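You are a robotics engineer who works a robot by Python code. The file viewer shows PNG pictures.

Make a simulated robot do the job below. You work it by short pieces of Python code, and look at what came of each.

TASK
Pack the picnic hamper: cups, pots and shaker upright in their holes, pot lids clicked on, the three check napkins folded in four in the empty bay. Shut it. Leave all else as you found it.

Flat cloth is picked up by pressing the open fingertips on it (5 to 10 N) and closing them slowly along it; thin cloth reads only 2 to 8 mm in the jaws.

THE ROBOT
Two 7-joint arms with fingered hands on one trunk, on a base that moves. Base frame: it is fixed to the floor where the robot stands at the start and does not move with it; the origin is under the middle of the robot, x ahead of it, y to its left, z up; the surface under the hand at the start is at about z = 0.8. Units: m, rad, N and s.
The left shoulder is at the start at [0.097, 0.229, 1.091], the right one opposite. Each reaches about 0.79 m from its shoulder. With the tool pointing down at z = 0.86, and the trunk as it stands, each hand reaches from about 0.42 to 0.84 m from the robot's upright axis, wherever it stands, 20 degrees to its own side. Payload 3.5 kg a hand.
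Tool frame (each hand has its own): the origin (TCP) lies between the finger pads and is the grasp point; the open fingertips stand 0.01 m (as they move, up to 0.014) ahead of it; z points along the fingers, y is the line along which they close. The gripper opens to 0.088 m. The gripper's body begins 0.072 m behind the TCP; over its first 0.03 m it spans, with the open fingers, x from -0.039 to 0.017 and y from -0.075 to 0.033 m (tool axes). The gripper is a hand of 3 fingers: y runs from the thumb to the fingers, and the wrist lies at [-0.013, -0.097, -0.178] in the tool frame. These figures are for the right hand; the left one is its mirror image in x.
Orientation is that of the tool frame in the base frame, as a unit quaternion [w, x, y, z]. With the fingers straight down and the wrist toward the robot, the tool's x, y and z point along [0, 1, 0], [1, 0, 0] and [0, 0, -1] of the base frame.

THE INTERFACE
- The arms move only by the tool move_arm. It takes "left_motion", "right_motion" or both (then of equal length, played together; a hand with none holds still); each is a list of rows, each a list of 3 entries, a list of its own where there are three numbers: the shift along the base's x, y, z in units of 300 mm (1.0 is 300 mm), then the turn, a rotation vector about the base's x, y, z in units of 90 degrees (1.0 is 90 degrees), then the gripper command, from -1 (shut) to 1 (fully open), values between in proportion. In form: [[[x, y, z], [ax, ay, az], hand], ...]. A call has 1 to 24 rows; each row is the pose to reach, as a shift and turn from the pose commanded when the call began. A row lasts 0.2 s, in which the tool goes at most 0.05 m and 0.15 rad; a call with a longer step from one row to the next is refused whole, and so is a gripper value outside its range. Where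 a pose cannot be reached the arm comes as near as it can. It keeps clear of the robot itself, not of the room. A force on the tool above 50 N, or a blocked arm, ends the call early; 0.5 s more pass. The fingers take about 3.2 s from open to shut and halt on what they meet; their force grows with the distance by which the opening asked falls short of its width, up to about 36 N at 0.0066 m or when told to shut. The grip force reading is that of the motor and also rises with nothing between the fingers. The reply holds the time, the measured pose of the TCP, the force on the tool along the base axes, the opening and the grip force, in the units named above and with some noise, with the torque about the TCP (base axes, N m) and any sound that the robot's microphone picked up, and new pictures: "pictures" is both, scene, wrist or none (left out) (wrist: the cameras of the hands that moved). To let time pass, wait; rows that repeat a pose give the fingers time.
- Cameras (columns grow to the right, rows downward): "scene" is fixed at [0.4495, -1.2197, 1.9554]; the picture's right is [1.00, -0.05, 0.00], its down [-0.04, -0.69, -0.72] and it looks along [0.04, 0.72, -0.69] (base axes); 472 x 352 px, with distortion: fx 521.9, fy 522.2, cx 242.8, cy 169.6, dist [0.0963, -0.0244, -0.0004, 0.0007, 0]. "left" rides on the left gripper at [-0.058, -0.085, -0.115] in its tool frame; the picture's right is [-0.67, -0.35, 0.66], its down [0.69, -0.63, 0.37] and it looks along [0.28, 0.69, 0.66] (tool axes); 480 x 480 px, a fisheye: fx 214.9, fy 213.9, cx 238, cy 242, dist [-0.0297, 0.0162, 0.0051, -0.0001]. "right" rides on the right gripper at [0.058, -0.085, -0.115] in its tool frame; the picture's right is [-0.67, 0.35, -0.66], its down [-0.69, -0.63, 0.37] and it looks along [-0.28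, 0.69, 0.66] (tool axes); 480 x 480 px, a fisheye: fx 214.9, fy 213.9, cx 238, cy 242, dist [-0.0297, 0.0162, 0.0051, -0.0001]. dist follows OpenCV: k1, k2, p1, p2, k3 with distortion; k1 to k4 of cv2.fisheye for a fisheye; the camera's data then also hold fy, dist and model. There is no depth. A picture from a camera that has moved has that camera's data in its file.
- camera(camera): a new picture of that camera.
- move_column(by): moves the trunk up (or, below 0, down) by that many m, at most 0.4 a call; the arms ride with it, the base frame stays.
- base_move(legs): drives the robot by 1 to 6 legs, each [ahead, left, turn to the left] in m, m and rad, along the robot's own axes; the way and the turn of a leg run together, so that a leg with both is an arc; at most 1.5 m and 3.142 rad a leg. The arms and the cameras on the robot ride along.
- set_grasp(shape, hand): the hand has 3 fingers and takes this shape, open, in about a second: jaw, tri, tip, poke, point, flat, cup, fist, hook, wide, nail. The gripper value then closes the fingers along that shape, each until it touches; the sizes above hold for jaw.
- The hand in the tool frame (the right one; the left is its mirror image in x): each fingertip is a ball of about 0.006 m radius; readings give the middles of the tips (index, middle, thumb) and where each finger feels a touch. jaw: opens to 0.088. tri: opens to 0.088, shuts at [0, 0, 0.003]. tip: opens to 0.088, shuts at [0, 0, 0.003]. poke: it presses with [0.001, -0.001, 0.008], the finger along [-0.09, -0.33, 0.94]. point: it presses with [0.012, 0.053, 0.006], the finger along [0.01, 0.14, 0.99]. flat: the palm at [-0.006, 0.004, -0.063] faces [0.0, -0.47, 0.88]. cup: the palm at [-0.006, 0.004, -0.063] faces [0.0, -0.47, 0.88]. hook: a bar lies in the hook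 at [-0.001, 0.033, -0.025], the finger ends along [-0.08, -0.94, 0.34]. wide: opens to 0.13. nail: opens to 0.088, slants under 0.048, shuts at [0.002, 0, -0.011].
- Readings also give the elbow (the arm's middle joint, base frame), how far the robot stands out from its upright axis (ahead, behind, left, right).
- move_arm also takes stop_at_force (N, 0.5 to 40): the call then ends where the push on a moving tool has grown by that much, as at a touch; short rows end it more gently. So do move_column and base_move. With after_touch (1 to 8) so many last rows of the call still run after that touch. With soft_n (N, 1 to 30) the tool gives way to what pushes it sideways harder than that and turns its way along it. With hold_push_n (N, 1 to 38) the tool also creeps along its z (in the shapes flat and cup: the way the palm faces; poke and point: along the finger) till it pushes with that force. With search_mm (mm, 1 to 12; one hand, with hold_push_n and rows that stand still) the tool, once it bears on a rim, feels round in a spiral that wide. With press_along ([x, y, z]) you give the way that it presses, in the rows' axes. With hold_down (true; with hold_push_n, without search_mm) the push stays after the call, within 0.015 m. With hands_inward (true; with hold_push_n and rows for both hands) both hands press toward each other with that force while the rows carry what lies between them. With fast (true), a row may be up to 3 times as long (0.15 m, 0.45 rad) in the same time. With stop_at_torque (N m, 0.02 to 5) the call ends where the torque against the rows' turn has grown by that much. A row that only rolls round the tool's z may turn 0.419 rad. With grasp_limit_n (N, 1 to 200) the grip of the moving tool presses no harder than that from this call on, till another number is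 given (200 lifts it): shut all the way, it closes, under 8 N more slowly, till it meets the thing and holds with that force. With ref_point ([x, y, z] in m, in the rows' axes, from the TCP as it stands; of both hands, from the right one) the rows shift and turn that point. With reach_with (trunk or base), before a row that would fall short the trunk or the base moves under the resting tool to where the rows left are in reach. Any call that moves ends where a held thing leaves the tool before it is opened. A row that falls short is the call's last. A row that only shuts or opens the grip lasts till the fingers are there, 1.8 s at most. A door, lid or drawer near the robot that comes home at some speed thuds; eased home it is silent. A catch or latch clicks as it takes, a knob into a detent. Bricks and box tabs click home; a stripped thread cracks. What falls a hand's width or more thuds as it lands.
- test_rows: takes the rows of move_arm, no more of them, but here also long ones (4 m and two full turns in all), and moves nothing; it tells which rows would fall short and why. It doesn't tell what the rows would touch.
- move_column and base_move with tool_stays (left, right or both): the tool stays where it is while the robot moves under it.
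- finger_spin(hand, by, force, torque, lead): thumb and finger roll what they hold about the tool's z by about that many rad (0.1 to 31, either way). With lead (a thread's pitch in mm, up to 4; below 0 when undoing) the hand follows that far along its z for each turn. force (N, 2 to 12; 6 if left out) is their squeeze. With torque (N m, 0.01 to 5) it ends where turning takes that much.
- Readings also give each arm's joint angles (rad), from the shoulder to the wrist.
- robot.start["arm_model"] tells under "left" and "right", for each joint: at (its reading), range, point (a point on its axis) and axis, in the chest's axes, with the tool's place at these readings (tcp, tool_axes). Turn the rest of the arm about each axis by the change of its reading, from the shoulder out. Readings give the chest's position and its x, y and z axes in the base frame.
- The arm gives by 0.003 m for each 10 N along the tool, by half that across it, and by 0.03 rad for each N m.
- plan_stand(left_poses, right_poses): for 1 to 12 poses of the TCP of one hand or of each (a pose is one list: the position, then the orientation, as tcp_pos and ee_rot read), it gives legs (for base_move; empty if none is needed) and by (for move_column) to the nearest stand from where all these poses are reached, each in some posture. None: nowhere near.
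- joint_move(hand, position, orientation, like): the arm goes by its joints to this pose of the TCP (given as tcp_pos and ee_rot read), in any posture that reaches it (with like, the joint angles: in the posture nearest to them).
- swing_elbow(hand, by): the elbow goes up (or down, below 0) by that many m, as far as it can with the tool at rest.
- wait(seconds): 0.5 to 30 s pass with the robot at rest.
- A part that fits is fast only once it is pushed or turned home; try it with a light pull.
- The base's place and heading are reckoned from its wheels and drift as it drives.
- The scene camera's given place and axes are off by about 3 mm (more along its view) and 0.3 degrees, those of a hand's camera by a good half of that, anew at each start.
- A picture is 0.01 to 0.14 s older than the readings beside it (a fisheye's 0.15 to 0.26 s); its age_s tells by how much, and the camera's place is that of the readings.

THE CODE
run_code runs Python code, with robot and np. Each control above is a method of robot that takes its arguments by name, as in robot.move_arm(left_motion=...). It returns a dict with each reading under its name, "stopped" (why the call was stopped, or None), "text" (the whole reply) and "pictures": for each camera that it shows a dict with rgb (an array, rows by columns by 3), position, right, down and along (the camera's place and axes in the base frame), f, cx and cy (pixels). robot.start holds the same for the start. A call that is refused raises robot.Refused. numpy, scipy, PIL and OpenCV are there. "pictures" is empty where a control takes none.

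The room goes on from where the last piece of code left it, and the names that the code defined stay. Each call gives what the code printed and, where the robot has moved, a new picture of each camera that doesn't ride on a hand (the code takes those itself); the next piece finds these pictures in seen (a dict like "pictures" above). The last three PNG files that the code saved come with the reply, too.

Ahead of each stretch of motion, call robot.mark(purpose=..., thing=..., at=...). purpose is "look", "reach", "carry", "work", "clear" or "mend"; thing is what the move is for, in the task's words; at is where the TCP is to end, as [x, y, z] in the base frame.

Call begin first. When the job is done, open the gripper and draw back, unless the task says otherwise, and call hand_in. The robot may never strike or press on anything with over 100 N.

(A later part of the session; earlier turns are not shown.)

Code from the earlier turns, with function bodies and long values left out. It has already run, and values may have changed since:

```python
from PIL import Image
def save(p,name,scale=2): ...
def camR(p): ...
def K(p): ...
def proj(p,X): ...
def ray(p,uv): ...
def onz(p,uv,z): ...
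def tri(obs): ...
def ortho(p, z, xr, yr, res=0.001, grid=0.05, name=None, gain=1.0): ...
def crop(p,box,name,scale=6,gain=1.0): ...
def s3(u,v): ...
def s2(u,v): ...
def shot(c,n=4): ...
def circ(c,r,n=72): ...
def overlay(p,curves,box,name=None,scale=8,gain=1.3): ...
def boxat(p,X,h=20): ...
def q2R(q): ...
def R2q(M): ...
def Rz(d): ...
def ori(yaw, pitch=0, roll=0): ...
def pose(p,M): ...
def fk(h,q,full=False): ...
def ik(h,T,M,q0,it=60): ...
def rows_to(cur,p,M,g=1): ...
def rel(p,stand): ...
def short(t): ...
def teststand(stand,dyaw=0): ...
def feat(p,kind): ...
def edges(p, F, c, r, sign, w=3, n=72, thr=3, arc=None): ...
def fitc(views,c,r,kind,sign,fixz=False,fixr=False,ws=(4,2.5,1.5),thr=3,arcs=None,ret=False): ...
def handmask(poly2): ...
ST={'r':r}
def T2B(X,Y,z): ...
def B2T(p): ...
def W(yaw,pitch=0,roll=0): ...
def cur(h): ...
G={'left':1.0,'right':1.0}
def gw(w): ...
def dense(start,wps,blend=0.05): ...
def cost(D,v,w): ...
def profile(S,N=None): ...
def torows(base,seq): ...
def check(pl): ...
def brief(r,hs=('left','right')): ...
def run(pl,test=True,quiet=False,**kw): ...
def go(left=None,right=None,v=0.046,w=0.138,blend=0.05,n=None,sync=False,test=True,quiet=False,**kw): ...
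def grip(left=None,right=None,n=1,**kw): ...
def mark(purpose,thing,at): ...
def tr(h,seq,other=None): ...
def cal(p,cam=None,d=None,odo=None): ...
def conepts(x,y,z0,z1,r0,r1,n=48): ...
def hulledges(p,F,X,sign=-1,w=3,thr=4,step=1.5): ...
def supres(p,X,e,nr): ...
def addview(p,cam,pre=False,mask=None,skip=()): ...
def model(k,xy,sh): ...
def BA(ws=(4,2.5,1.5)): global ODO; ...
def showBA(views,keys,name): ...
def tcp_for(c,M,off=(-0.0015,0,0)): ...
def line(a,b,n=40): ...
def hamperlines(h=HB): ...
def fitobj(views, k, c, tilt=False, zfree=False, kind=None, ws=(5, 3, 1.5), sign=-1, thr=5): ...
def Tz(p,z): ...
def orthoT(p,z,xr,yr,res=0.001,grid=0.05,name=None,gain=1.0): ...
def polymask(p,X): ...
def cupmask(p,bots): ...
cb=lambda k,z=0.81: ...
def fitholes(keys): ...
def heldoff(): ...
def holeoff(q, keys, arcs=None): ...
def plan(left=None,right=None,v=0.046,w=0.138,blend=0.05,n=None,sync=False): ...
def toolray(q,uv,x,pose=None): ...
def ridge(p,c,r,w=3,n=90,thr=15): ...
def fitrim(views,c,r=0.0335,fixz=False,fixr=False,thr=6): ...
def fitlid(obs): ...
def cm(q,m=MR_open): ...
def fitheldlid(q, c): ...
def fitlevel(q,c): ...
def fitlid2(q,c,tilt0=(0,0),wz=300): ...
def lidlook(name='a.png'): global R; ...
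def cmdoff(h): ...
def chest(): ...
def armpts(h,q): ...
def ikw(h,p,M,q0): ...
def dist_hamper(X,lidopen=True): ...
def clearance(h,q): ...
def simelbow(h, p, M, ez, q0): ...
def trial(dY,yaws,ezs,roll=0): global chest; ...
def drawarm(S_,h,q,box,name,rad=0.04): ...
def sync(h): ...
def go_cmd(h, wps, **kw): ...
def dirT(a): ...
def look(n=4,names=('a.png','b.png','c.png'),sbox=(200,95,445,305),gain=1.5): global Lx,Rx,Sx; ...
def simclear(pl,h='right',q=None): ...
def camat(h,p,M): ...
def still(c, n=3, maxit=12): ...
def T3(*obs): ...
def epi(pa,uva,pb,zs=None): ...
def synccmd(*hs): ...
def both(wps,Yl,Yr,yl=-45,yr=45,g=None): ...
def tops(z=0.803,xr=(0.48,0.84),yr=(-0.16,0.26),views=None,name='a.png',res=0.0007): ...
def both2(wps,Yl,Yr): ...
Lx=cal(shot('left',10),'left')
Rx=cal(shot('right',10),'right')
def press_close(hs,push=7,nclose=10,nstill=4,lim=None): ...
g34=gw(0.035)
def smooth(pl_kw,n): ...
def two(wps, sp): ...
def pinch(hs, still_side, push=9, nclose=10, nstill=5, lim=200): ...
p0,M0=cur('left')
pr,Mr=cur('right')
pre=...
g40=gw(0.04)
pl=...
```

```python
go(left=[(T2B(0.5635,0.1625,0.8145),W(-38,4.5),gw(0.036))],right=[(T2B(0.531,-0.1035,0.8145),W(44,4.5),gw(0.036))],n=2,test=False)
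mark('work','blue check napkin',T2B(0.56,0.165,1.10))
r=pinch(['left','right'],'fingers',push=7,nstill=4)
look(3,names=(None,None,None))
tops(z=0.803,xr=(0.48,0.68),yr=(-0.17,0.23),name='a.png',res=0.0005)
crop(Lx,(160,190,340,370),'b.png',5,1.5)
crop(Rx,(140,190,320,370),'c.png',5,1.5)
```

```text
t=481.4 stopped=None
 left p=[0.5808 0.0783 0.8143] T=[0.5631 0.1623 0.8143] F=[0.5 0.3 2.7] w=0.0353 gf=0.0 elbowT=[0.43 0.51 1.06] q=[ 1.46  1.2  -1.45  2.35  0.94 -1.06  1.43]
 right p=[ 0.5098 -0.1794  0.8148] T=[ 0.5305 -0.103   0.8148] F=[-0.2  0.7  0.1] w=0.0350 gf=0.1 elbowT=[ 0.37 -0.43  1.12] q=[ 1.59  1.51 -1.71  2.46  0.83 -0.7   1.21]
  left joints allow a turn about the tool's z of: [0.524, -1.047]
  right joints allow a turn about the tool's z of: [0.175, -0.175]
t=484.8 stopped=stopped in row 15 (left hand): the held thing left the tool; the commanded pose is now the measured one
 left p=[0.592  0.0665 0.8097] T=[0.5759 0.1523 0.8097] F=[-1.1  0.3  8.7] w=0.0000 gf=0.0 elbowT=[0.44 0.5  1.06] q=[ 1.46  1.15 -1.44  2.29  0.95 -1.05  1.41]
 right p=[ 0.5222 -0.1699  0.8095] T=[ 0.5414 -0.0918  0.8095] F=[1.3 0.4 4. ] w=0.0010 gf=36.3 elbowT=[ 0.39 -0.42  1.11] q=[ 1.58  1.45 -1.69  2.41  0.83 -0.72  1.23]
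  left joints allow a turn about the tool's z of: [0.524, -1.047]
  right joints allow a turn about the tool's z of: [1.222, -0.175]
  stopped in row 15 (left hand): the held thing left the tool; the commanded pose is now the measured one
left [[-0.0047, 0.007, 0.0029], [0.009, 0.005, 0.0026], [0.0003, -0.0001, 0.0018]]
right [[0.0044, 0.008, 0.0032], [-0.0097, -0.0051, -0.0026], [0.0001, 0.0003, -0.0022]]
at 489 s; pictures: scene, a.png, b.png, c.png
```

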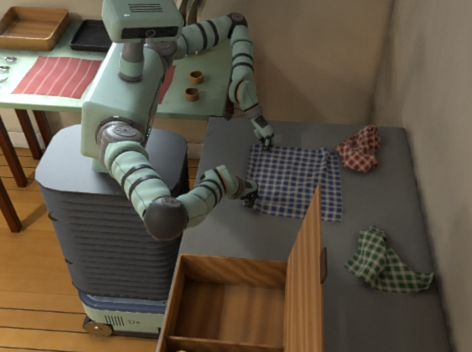

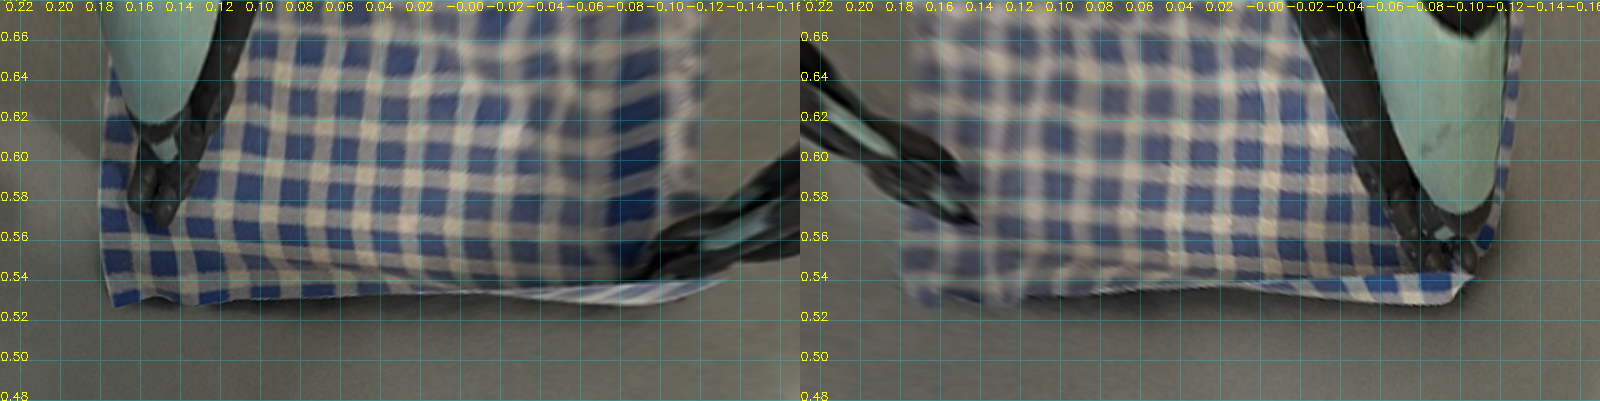

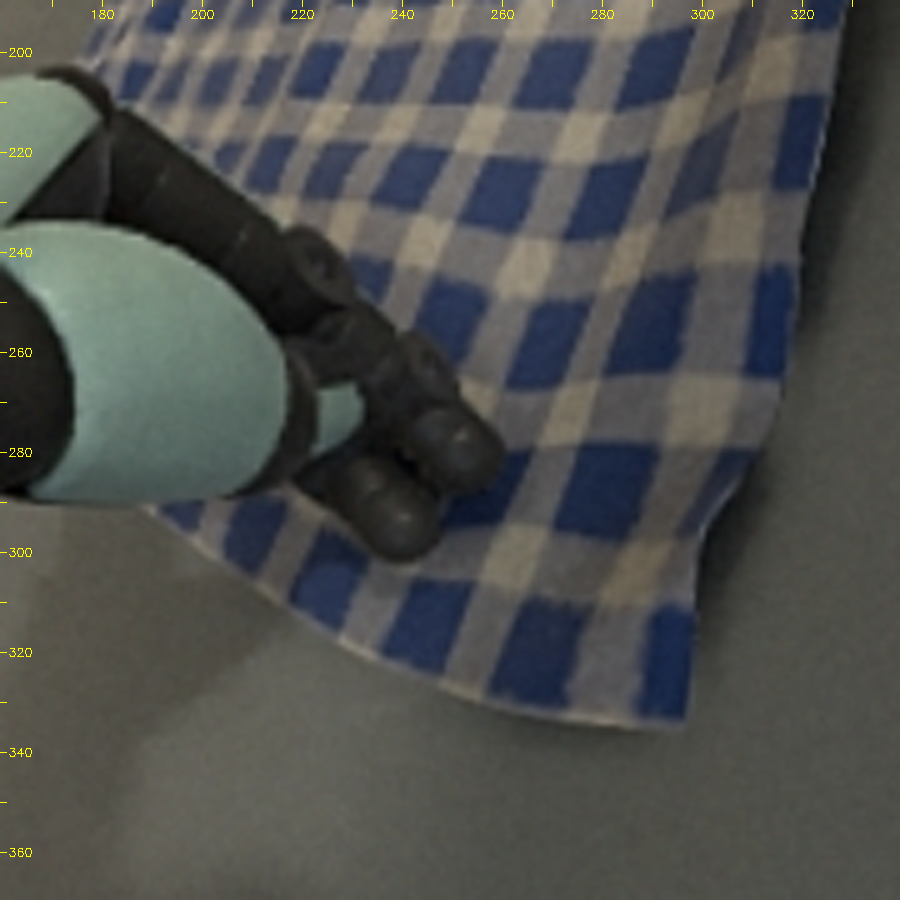

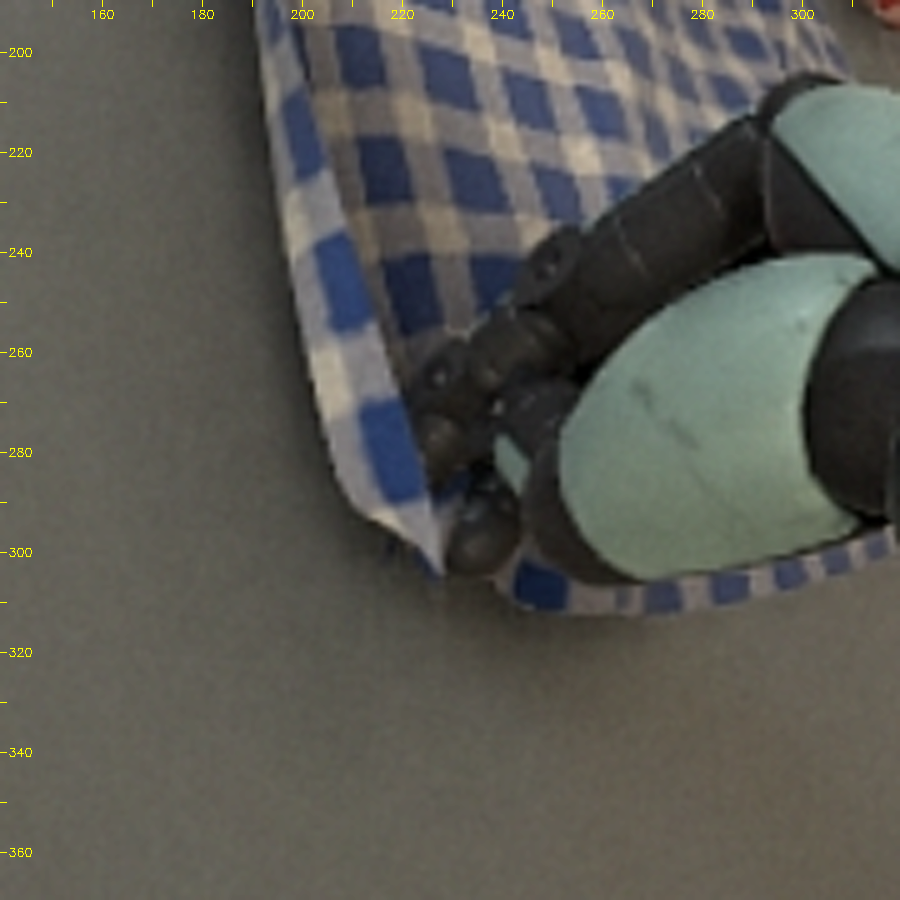

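```python
Rx=cal(shot('right',6),'right'); Lx=cal(shot('left',6),'left'); Sx=cal(shot('scene',10),'scene')
crop(Rx,(190,235,280,325),'a.png',11,2.2)
crop(Lx,(370,60,450,160),'b.png',9,2.0)
print(robot.start['text'][-1500:])
```

```text
time: 0.0
left_tcp_pos: [0.4054, -0.0149, 1.28]
left_ee_rot: [0.0, 0.707, 0.707, 0.0]
left_wrist_force: [0.0, 0.0, 0.0]
left_torque: [0.0, 0.0, 0.0]
left_width: 0.0875
left_grip_force: 0.1
left_shape: jaw
left_fingertips: [[-0.0053, 0.0484, 0.0024], [0.0084, 0.0506, 0.0028], [-0.0005, -0.0502, 0.001]]
left_joint angles: [2.878, 0.791, -1.532, 1.431, 2.686, -2.061, 1.943]
left_elbow: [0.238, 0.26, 1.357]
right_tcp_pos: [0.3483, -0.4536, 1.194]
right_ee_rot: [-0.001, 0.707, 0.707, 0.001]
right_wrist_force: [0.0, 0.0, 0.0]
right_torque: [0.0, 0.0, 0.0]
right_width: 0.0875
right_grip_force: 0.0
right_shape: jaw
right_fingertips: [[0.0052, 0.0489, 0.0017], [-0.0091, 0.0493, 0.0026], [0.0001, -0.0503, 0.0015]]
right_joint angles: [1.716, 2.255, -0.733, 1.824, 2.679, -1.957, 0.871]
right_elbow: [0.035, -0.505, 1.186]
trunk travel left (down, up): [-0.148, 0.306]
robot x, y, heading: [0.0007, -0.0017, -0.001]
stands out: [0.47, 0.24, 0.32, 0.58]
chest position: [0.0465, -0.0017, 1.065]
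chest axes: [[0.969, 0.0004, -0.247], [0.0, 1.0, 0.0016], [0.247, -0.0015, 0.969]]
at 500 s; pictures: a.png, b.png
```

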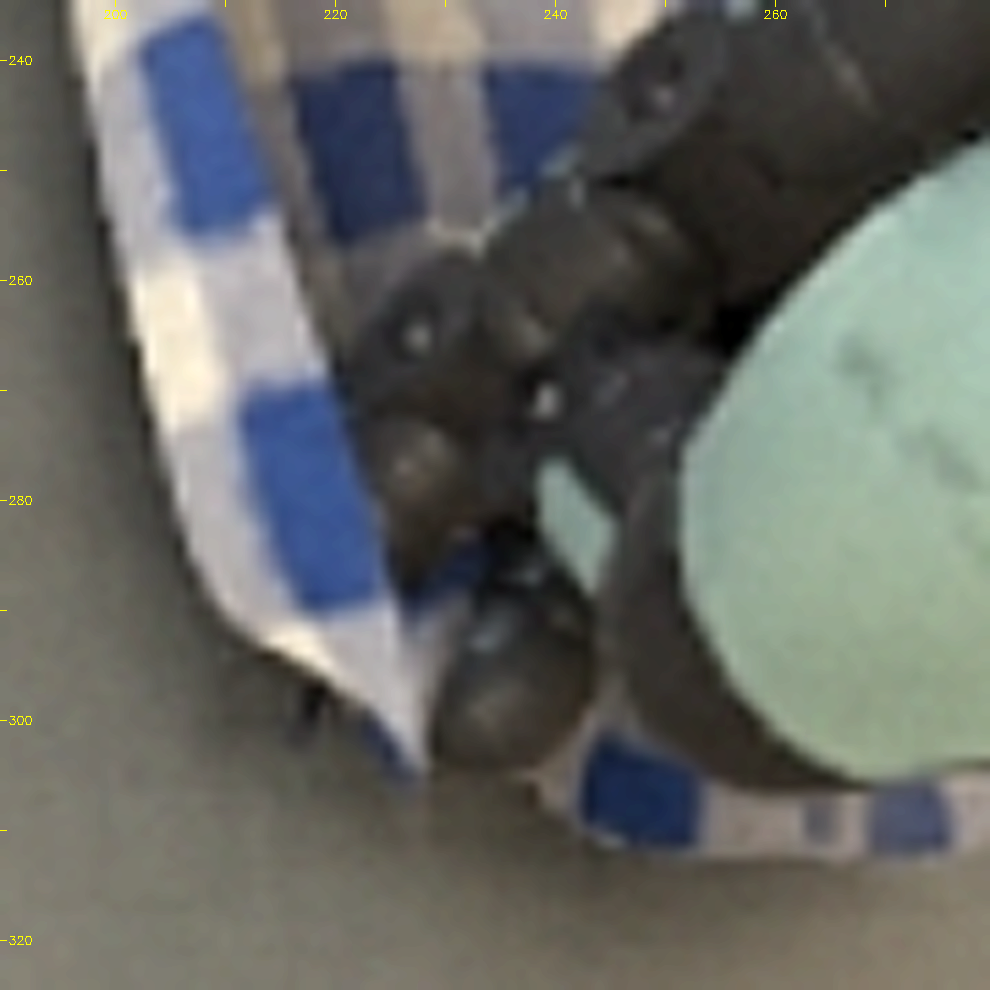

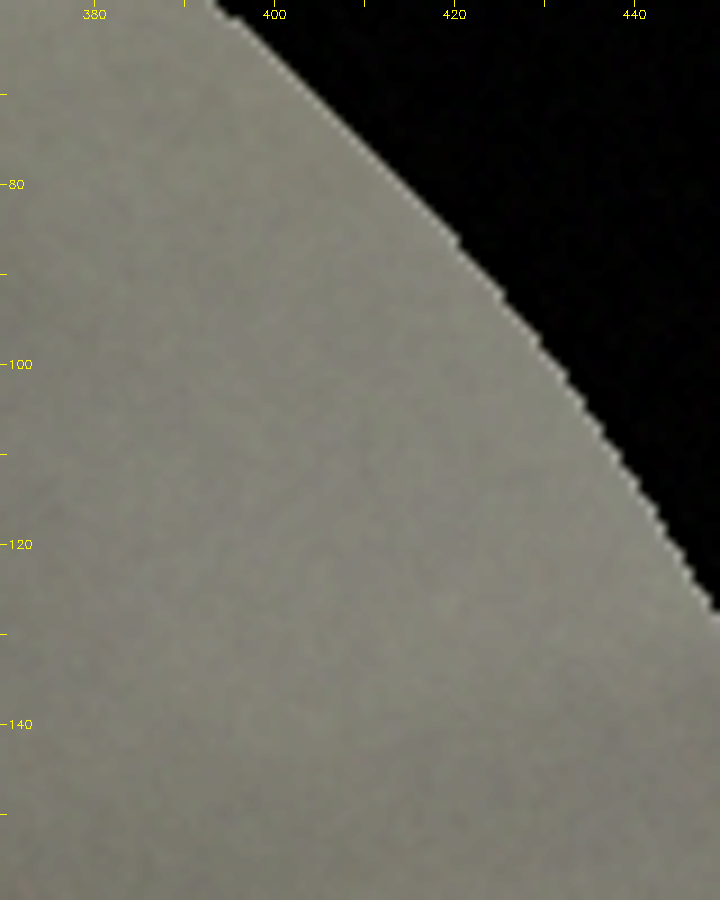

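```python
ST['r']=robot.wait(seconds=0.5)
G['left']=-1.0; G['right']=-1.0
pl={}
for h,(x,y,yaw) in dict(left=(0.556,0.152,-40),right=(0.538,-0.095,44)).items():
    p,M=cur(h); q=T2B(x,y,0.828)
    pl[h]=[(p+[0,0,0.008],M,-1),(p+[0,0,0.018],M,gw(0.012))]+[(p+[0,0,0.018]+(q-p-[0,0,0.018])*(i+1)/4,W(yaw,2.5),gw(0.018+0.007*i)) for i in range(4)]+[(q,W(yaw,2.5),gw(0.042))]
mark('mend','blue check napkin',T2B(0.556,0.152,0.813))
run(pl,test=False)
look(3,names=(None,None,None))
tops(z=0.803,xr=(0.48,0.68),yr=(-0.17,0.23),name='a.png',res=0.0005)
crop(Lx,(160,190,340,370),'b.png',5,1.5)
crop(Rx,(140,190,320,370),'c.png',5,1.5)
for h in ('left','right'):
    p,M=cur(h); print(h,[B2T(p+M@f).round(4) for f in np.array(ST['r'][h+'_fingertips'])])
```

```text
t=505.3 stopped=None
 left p=[0.5724 0.0689 0.827 ] T=[0.5562 0.1518 0.827 ] F=[1.6 0.2 1.8] w=0.0434 gf=0.0 elbowT=[0.44 0.5  1.07] q=[ 1.52  1.18 -1.44  2.36  1.06 -1.09  1.4 ]
 right p=[ 0.519  -0.1723  0.8285] T=[ 0.5386 -0.0946  0.8285] F=[0.4 0.1 1.2] w=0.0420 gf=0.1 elbowT=[ 0.38 -0.42  1.12] q=[ 1.67  1.48 -1.71  2.44  0.97 -0.74  1.17]
  left joints allow a turn about the tool's z of: [0.524, -1.047]
  right joints allow a turn about the tool's z of: [0.349, -0.175]
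left [array([0.5739, 0.1293, 0.8257]), array([0.5832, 0.1421, 0.8245]), array([0.536 , 0.1712, 0.8229])]
right [array([ 0.5536, -0.0718,  0.8267]), array([ 0.5646, -0.0829,  0.8257]), array([ 0.5189, -0.1142,  0.8243])]
at 505 s; pictures: scene, a.png, b.png, c.png
```

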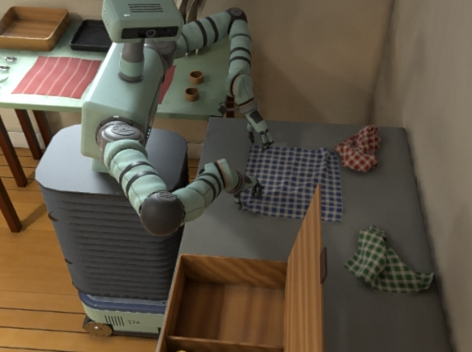

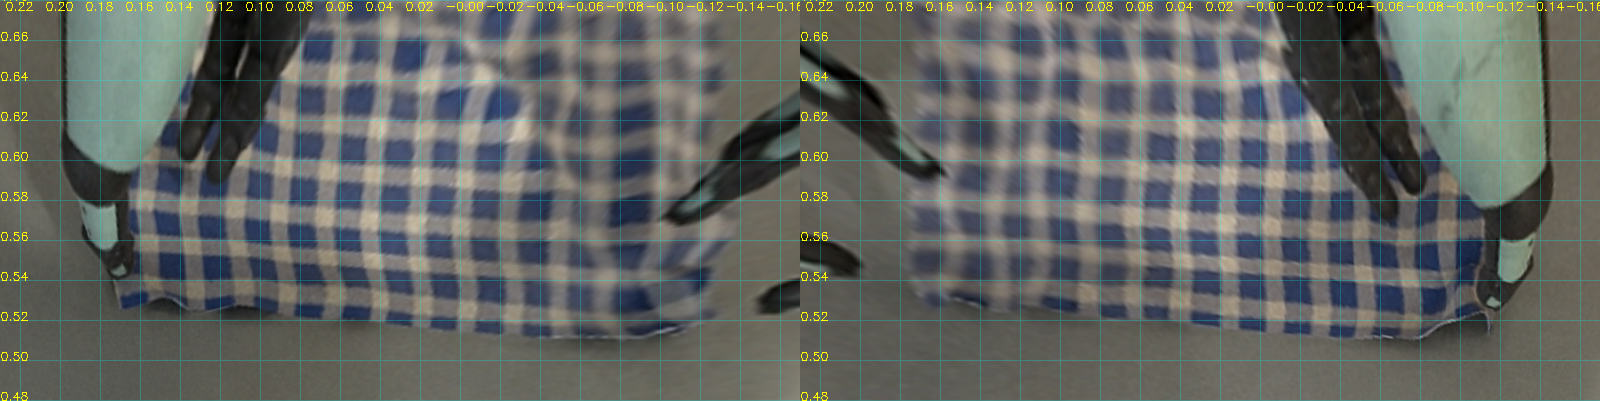

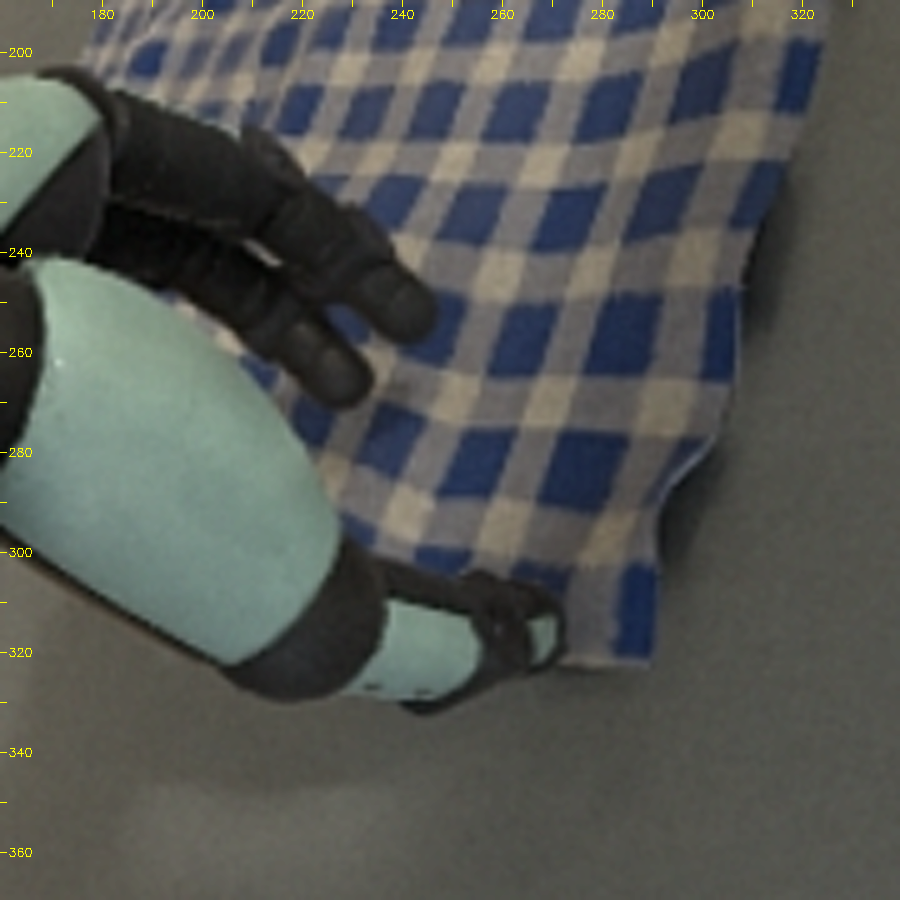

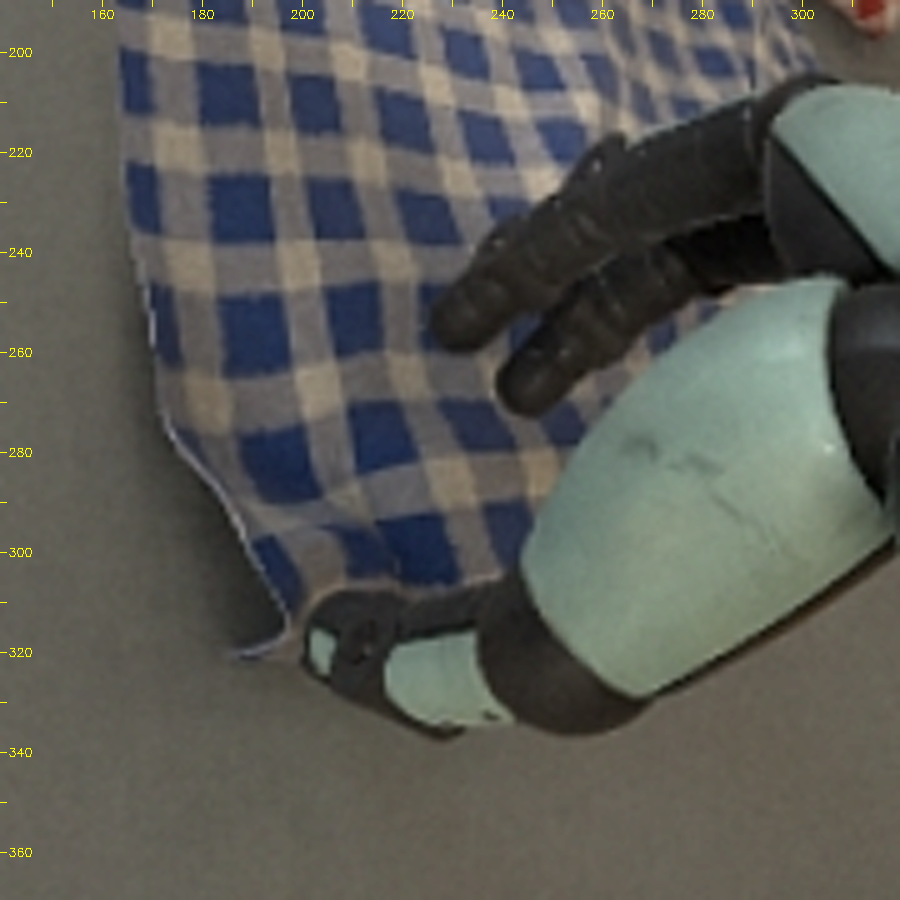

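```python
def gather(hs,to=0.012,push=7,step=0.0033,nstill=4,lim=200):
    pl={}; n=max(1,int(np.floor(max(ST['r'][h+'_width'] for h in hs)-to)/step)) if False else max(1,int((max(ST['r'][h+'_width'] for h in hs)-to)/step))
    for h in hs:
        p,M=cur(h); g0=G[h]; g1=gw(to)
        pl[h]=[(p,M,g0)]*nstill+[(p,M,g0+(g1-g0)*(i+1)/n) for i in range(n)]
    r=run(pl,test=False,hold_push_n=push,grasp_limit_n=lim)
    for h in hs: print(h,r[h+'_fingertips'])
    return r
def peek():
    look(3,names=(None,None,None))
    crop(Lx,(190,220,320,350),'b.png',7,1.8); crop(Rx,(160,220,290,350),'c.png',7,1.8)
go(left=[(T2B(0.552,0.147,0.822),W(-40,2.5),gw(0.039)),(T2B(0.552,0.147,0.8135),W(-40,2.5),gw(0.038))],right=[(T2B(0.529,-0.101,0.824),W(44,2.5),gw(0.039)),(T2B(0.529,-0.101,0.8135),W(44,2.5),gw(0.038))],n=3,test=False,blend=0.003)
mark('work','blue check napkin',T2B(0.56,0.165,1.10))
r=gather(['left','right'])
peek()
```

```text
t=506.4 stopped=None
 left p=[0.5673 0.0651 0.8133] T=[0.5517 0.1473 0.8133] F=[ 2.2 -0.7  1. ] w=0.0388 gf=0.1 elbowT=[0.44 0.5  1.06] q=[ 1.49  1.15 -1.45  2.35  1.01 -1.12  1.43]
 right p=[ 0.5082 -0.1772  0.8131] T=[ 0.5286 -0.1011  0.8131] F=[-1.2  0.5  0.4] w=0.0374 gf=0.0 elbowT=[ 0.38 -0.43  1.11] q=[ 1.6   1.49 -1.7   2.46  0.88 -0.75  1.2 ]
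  left joints allow a turn about the tool's z of: [0.524, -1.047]
  right joints allow a turn about the tool's z of: [0.175, -0.175]
t=512.5 stopped=stopped in row 12 (left hand): the held thing left the tool; the commanded pose is now the measured one
 left p=[0.5676 0.0648 0.8098] T=[0.552  0.147  0.8098] F=[2.5 0.1 6.1] w=0.0098 gf=0.0 elbowT=[0.44 0.5  1.06] q=[ 1.48  1.14 -1.45  2.35  1.   -1.12  1.43]
 right p=[ 0.5081 -0.1776  0.8087] T=[ 0.5286 -0.1015  0.8087] F=[0.7 0.4 3.4] w=0.0056 gf=14.1 elbowT=[ 0.38 -0.43  1.11] q=[ 1.58  1.48 -1.7   2.45  0.86 -0.75  1.21]
  left_mean force: [1.82, -0.84, 6.11]
  right_mean force: [-0.07, 0.88, 6.13]
  left joints allow a turn about the tool's z of: [0.524, -1.047]
  right joints allow a turn about the tool's z of: [0.175, -0.175]
  stopped in row 12 (left hand): the held thing left the tool; the commanded pose is now the measured one
left [[-0.005, 0.0095, 0.0027], [0.0091, 0.0109, 0.0028], [0.0001, -0.0087, 0.0008]]
right [[0.0044, 0.0053, 0.0017], [-0.0086, 0.005, 0.0012], [-0.0015, 0.0019, -0.0016]]
at 512 s; pictures: scene, b.png, c.png
```

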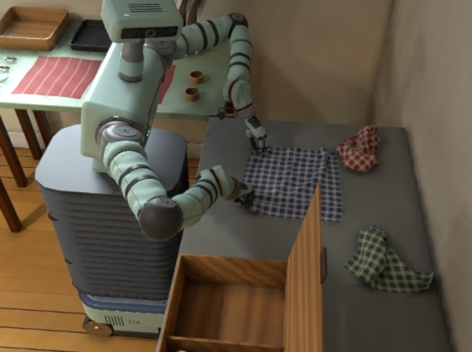

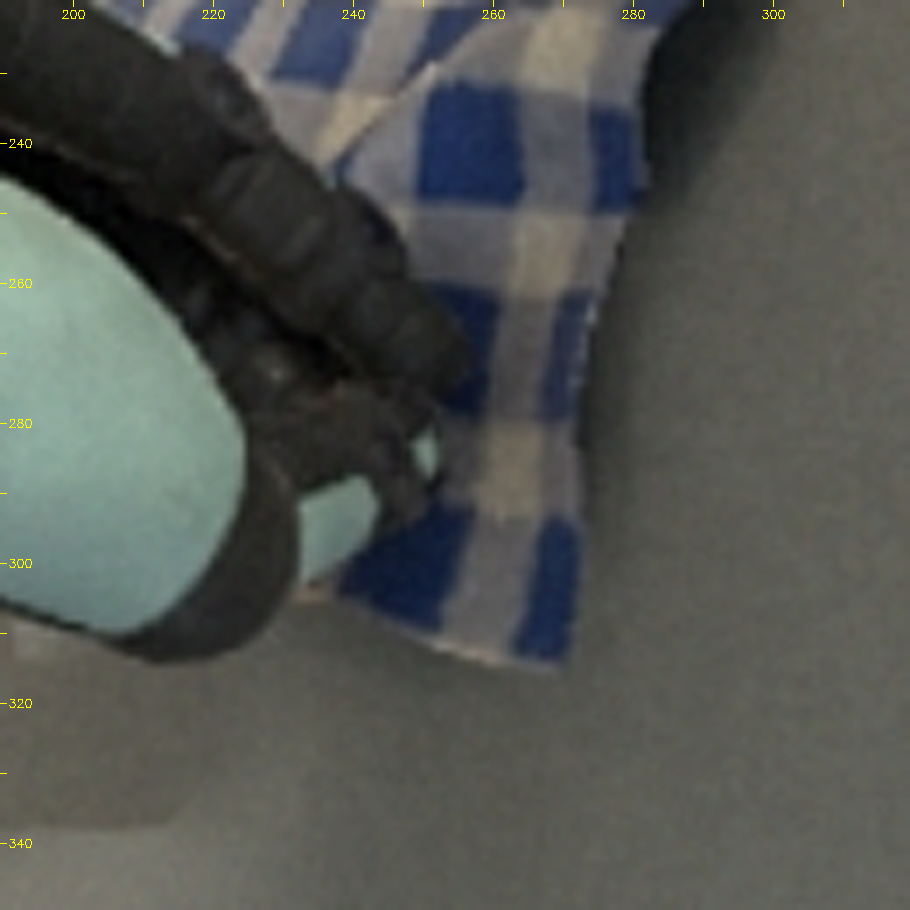

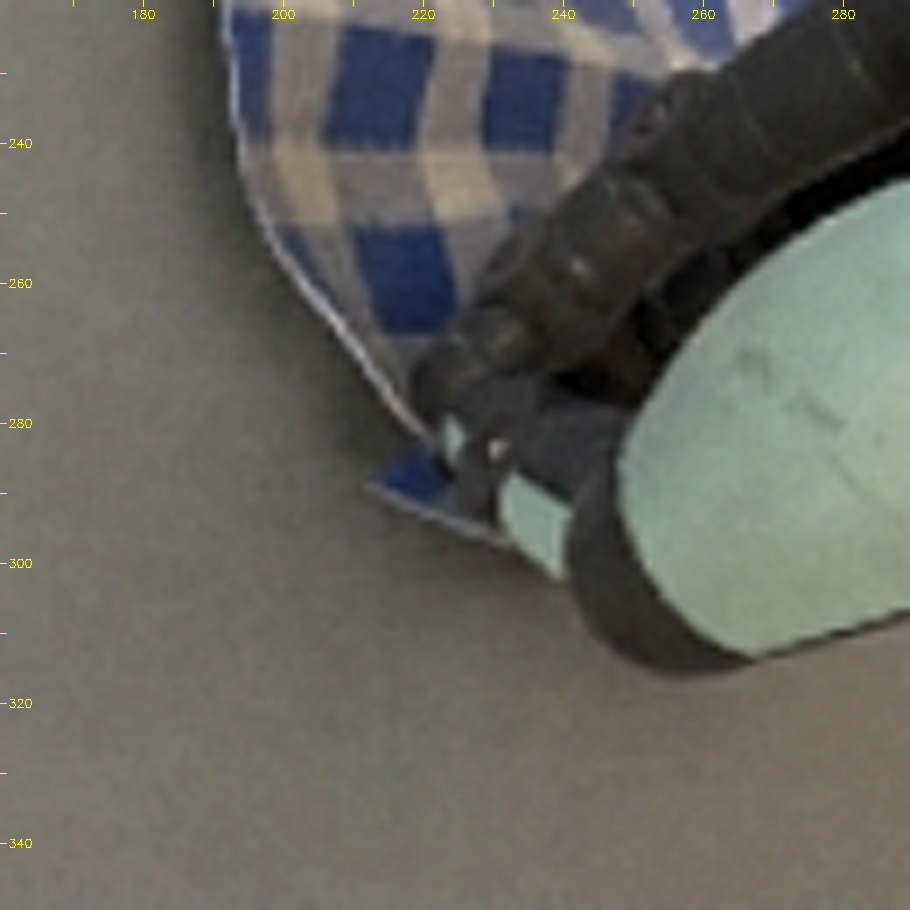

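```python
G['left']=gw(0.0098); G['right']=gw(0.002)
synccmd('left','right')
mark('mend','blue check napkin',T2B(0.555,0.152,0.813))
pr,Mr=cur('right'); p,M=cur('left')
pl=plan(left=[(p+[0,0,0.012],M,gw(0.013)),(T2B(0.556,0.15,0.828),W(-8,2.5),gw(0.042))],right=[(pr+[0,0,0.035],Mr,gw(0.002))],n=7,blend=0.004)
run(pl,test=False)
print(ST['r']['right_fingertips'])
peek(); tops(z=0.803,xr=(0.48,0.68),yr=(-0.17,0.23),name='a.png',res=0.0005)
```

```text
t=514.0 stopped=stopped in row 5 (right hand): the held thing left the tool; the commanded pose is now the measured one
 left p=[0.5701 0.0668 0.8269] T=[0.5542 0.1494 0.8269] F=[1.5 0.8 0.9] w=0.0311 gf=0.0 elbowT=[0.46 0.47 1.06] q=[ 1.54  1.04 -1.44  2.4   1.13 -1.6   2.04]
 right p=[ 0.5078 -0.1774  0.8343] T=[ 0.5283 -0.1013  0.8343] F=[-0.1 -0.8 -0.7] w=0.0010 gf=0.0 elbowT=[ 0.37 -0.43  1.13] q=[ 1.66  1.52 -1.7   2.49  1.   -0.76  1.15]
  left joints allow a turn about the tool's z of: [5.585, -0.524]
  right joints allow a turn about the tool's z of: [0.0, -0.175]
  stopped in row 5 (right hand): the held thing left the tool; the commanded pose is now the measured one
[[0.005, 0.007, 0.0036], [-0.0089, 0.0062, 0.0032], [-0.0005, -0.0072, 0.003]]
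at 514 s; pictures: scene, b.png, c.png, a.png
```

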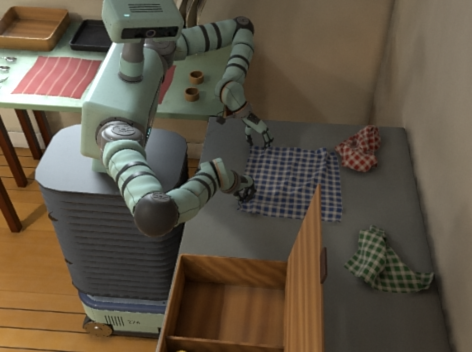

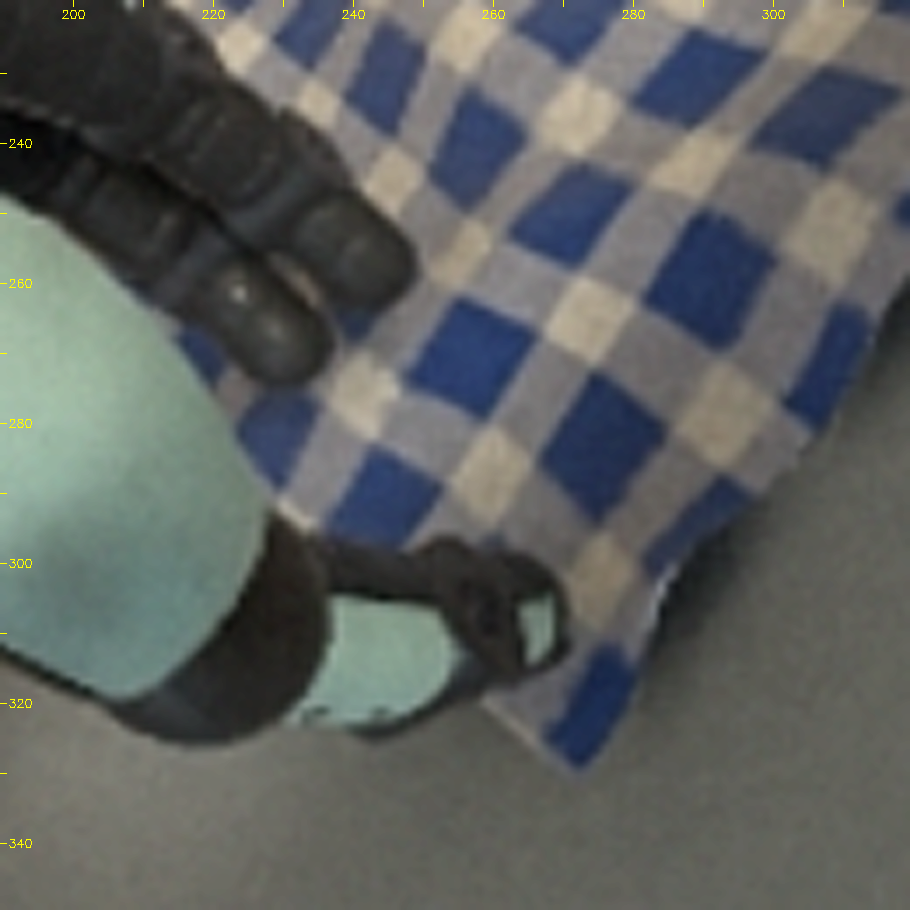

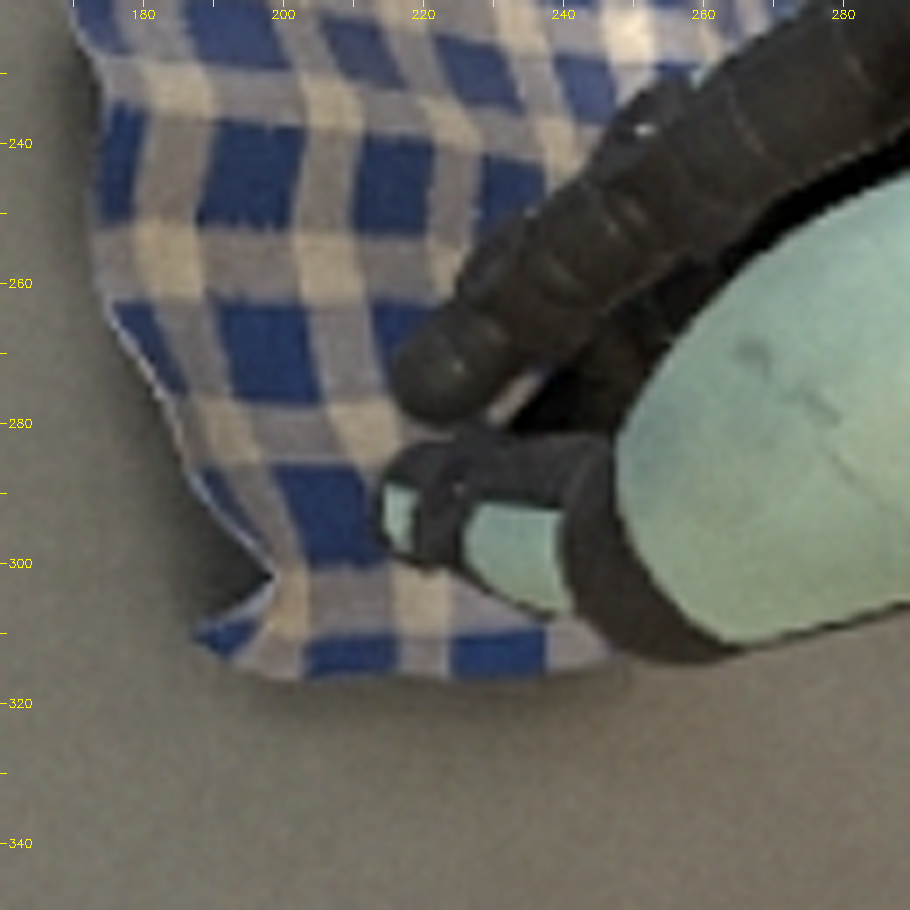

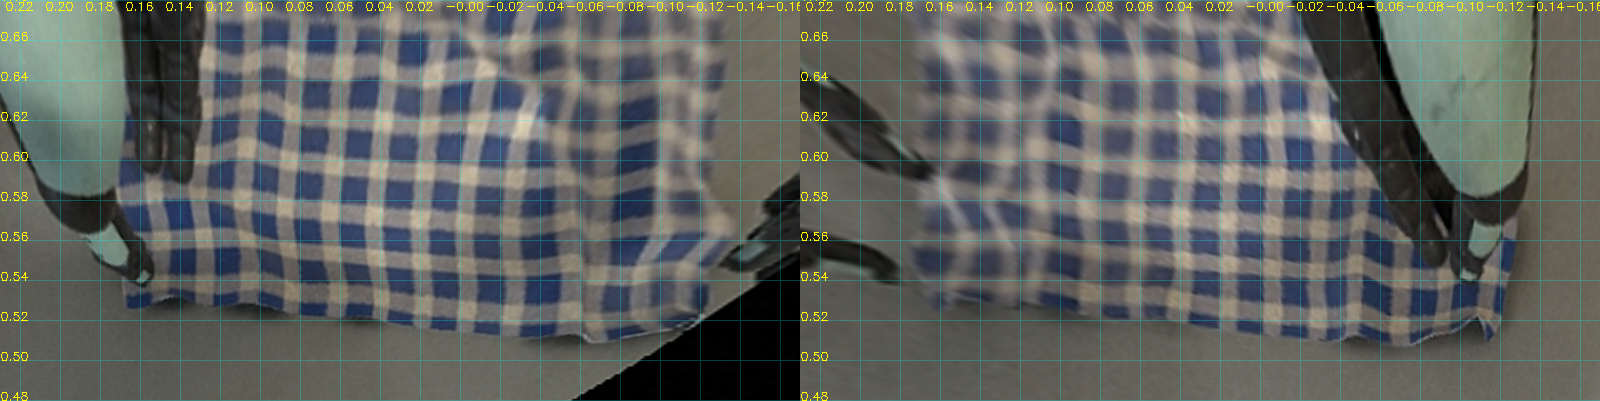

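```python
G['left']=gw(0.0311); G['right']=gw(0.001)
g56=gw(0.056)
mark('reach','blue check napkin',T2B(0.668,0.14,0.83))
pl=plan(left=[(T2B(0.60,0.147,0.85),W(-6,1.7),gw(0.045)),(T2B(0.668,0.14,0.84),W(-3,1.7),gw(0.062))],right=[(T2B(0.58,-0.105,0.85),W(25,1.7),gw(0.03)),(T2B(0.662,-0.108,0.84),W(0,1.7),gw(0.062))],n=9)
print(check(pl),simclear(pl)); run(pl)
look(5,sbox=(225,130,360,230))
tops(z=0.803,xr=(0.50,0.86),yr=(-0.17,0.23),name='b.png',res=0.0005)
Image.fromarray(orthoT(Sx,0.803,(0.48,0.86),(-0.17,0.23),0.0005,0.02,None,1.6)).save('c.png')
print([k for k in ST['r'].keys()])
```

```text
[] ((0.112, 'fore'), array([ 1.75,  1.2 , -1.64,  2.09,  1.19, -1.29,  1.93]))
t=516.3 stopped=None
 left p=[0.6818 0.0405 0.8404] T=[0.6686 0.1397 0.8404] F=[ 0.1 -0.7  0. ] w=0.0640 gf=0.1 elbowT=[0.49 0.43 1.06] q=[ 1.61  0.9  -1.38  1.97  1.27 -1.57  1.96]
 right p=[ 0.6393 -0.2037  0.8395] T=[ 0.6622 -0.1081  0.8395] F=[ 1.1  0.1 -0.7] w=0.0616 gf=0.1 elbowT=[ 0.45 -0.37  1.12] q=[ 1.76  1.2  -1.64  2.1   1.21 -1.31  1.94]
  left joints allow a turn about the tool's z of: [2.793, -0.873]
  right joints allow a turn about the tool's z of: [0.873, -0.698]
['stopped', 'text', 'time', 'left_tcp_pos', 'left_ee_rot', 'left_wrist_force', 'left_torque', 'left_width', 'left_grip_force', 'left_shape', 'left_fingertips', 'left_joint angles', 'left_elbow', 'right_tcp_pos', 'right_ee_rot', 'right_wrist_force', 'right_torque', 'right_width', 'right_grip_force', 'right_shape', 'right_fingertips', 'right_joint angles', 'right_elbow', "left joints allow a turn about the tool's z of", "right joints allow a turn about the tool's z of", 'trunk travel left (down, up)', 'robot x, y, heading', 'stands out', 'chest position', 'chest axes', 'pictures']
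at 516 s; pictures: scene, a.png, b.png, c.png
```

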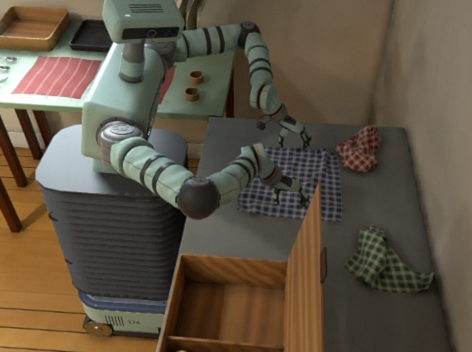

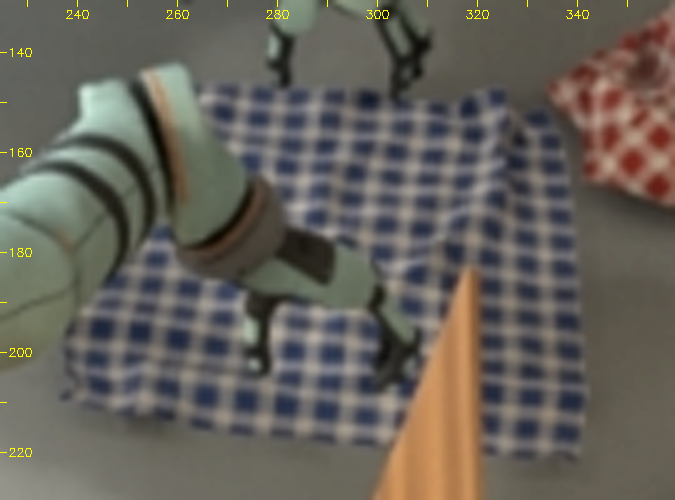

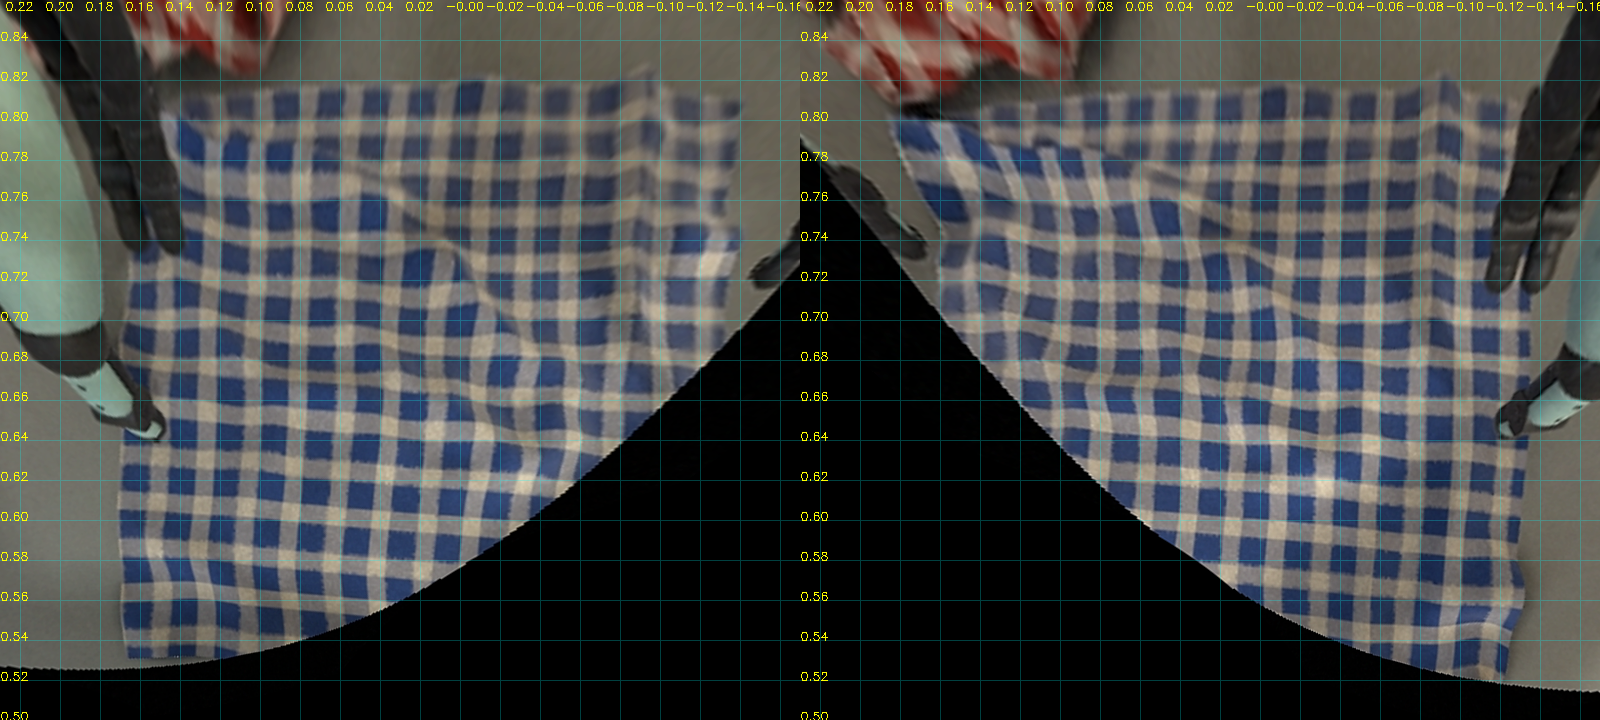

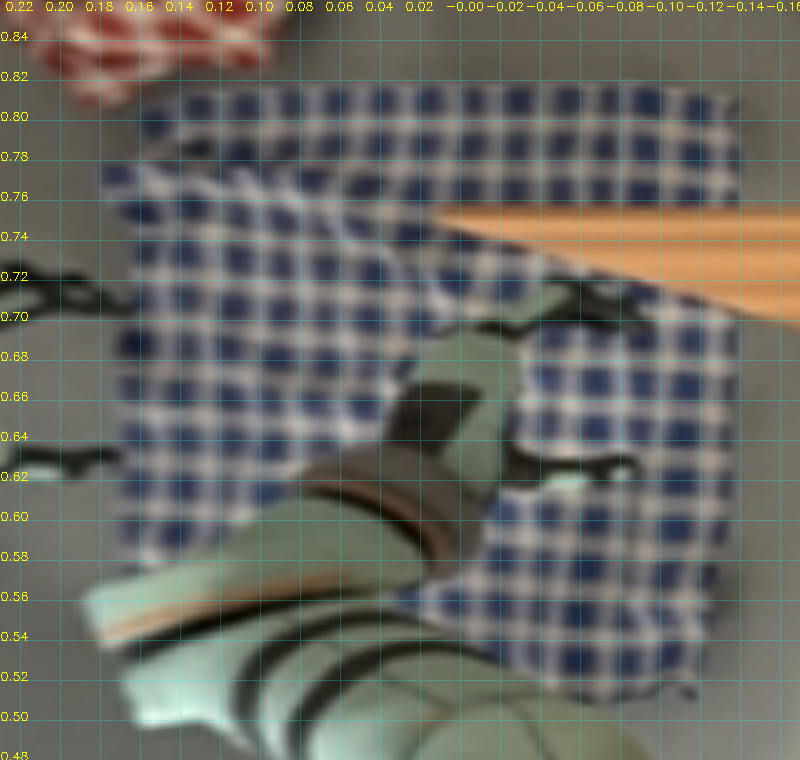

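```python
go(left=[(T2B(0.678,0.143,0.825),W(-4,1.5),gw(0.059)),(T2B(0.678,0.143,0.8135),W(-4,1.5),g56)],right=[(T2B(0.661,-0.11,0.825),W(-4,1.7),gw(0.059)),(T2B(0.661,-0.11,0.8135),W(-4,1.7),g56)],n=3,test=False,blend=0.004)
for h in ('left','right'):
    p,M=cur(h); print(h,[B2T(p+M@f).round(4) for f in np.array(ST['r'][h+'_fingertips'])])
```

```text
t=517.3 stopped=None
 left p=[0.6908 0.0429 0.8129] T=[0.6771 0.1434 0.8129] F=[1.  0.6 0.7] w=0.0577 gf=0.2 elbowT=[0.49 0.43 1.04] q=[ 1.56  0.88 -1.39  1.91  1.2  -1.51  1.91]
 right p=[ 0.6378 -0.2052  0.8138] T=[ 0.6609 -0.1098  0.8138] F=[0.5 0.7 0.6] w=0.0563 gf=0.1 elbowT=[ 0.45 -0.36  1.1 ] q=[ 1.7   1.16 -1.66  2.09  1.14 -1.35  2.06]
  left joints allow a turn about the tool's z of: [3.142, -0.873]
  right joints allow a turn about the tool's z of: [0.873, -0.698]
left [array([0.71  , 0.136 , 0.8101]), array([0.7119, 0.15  , 0.8109]), array([0.6432, 0.1454, 0.8093])]
right [array([ 0.6942, -0.1064,  0.8109]), array([ 0.6927, -0.1217,  0.8124]), array([ 0.6281, -0.1071,  0.8095])]
at 517 s; pictures: scene
```

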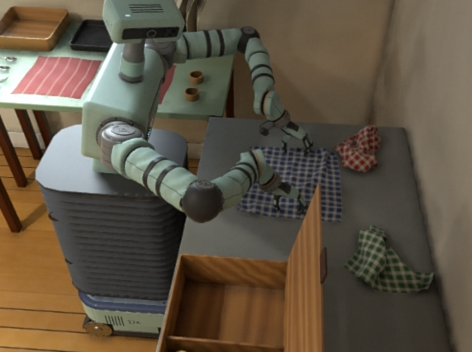

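```python
mark('work','blue check napkin',T2B(0.68,0.143,0.98))
r=gather(['left','right'],to=0.032,push=9,nstill=4)
peek(); tops(z=0.803,xr=(0.50,0.86),yr=(-0.17,0.23),name='a.png',res=0.0005)
```

```text
t=520.0 stopped=stopped in row 7 (right hand): the held thing left the tool; the commanded pose is now the measured one
 left p=[0.6903 0.0422 0.8094] T=[0.6767 0.1426 0.8094] F=[0.9 0.3 0.5] w=0.0185 gf=23.1 elbowT=[0.49 0.43 1.04] q=[ 1.55  0.87 -1.39  1.9   1.19 -1.5   1.91]
 right p=[ 0.6379 -0.2049  0.8106] T=[ 0.661  -0.1095  0.8106] F=[1.  0.2 7.1] w=0.0444 gf=0.0 elbowT=[ 0.46 -0.36  1.1 ] q=[ 1.69  1.15 -1.65  2.08  1.14 -1.34  2.05]
  left_mean force: [0.97, 0.51, 7.89]
  right_mean force: [0.53, 0.31, 7.22]
  left joints allow a turn about the tool's z of: [3.142, -0.873]
  right joints allow a turn about the tool's z of: [0.873, -0.698]
  stopped in row 7 (right hand): the held thing left the tool; the commanded pose is now the measured one
left [[-0.0039, 0.0114, 0.0016], [0.009, 0.0114, 0.0009], [-0.0019, 0.0012, -0.0039]]
right [[0.0045, 0.0299, 0.0045], [-0.0086, 0.0286, 0.0048], [0.0001, -0.0295, 0.0021]]
at 521 s; pictures: scene, b.png, c.png, a.png
```

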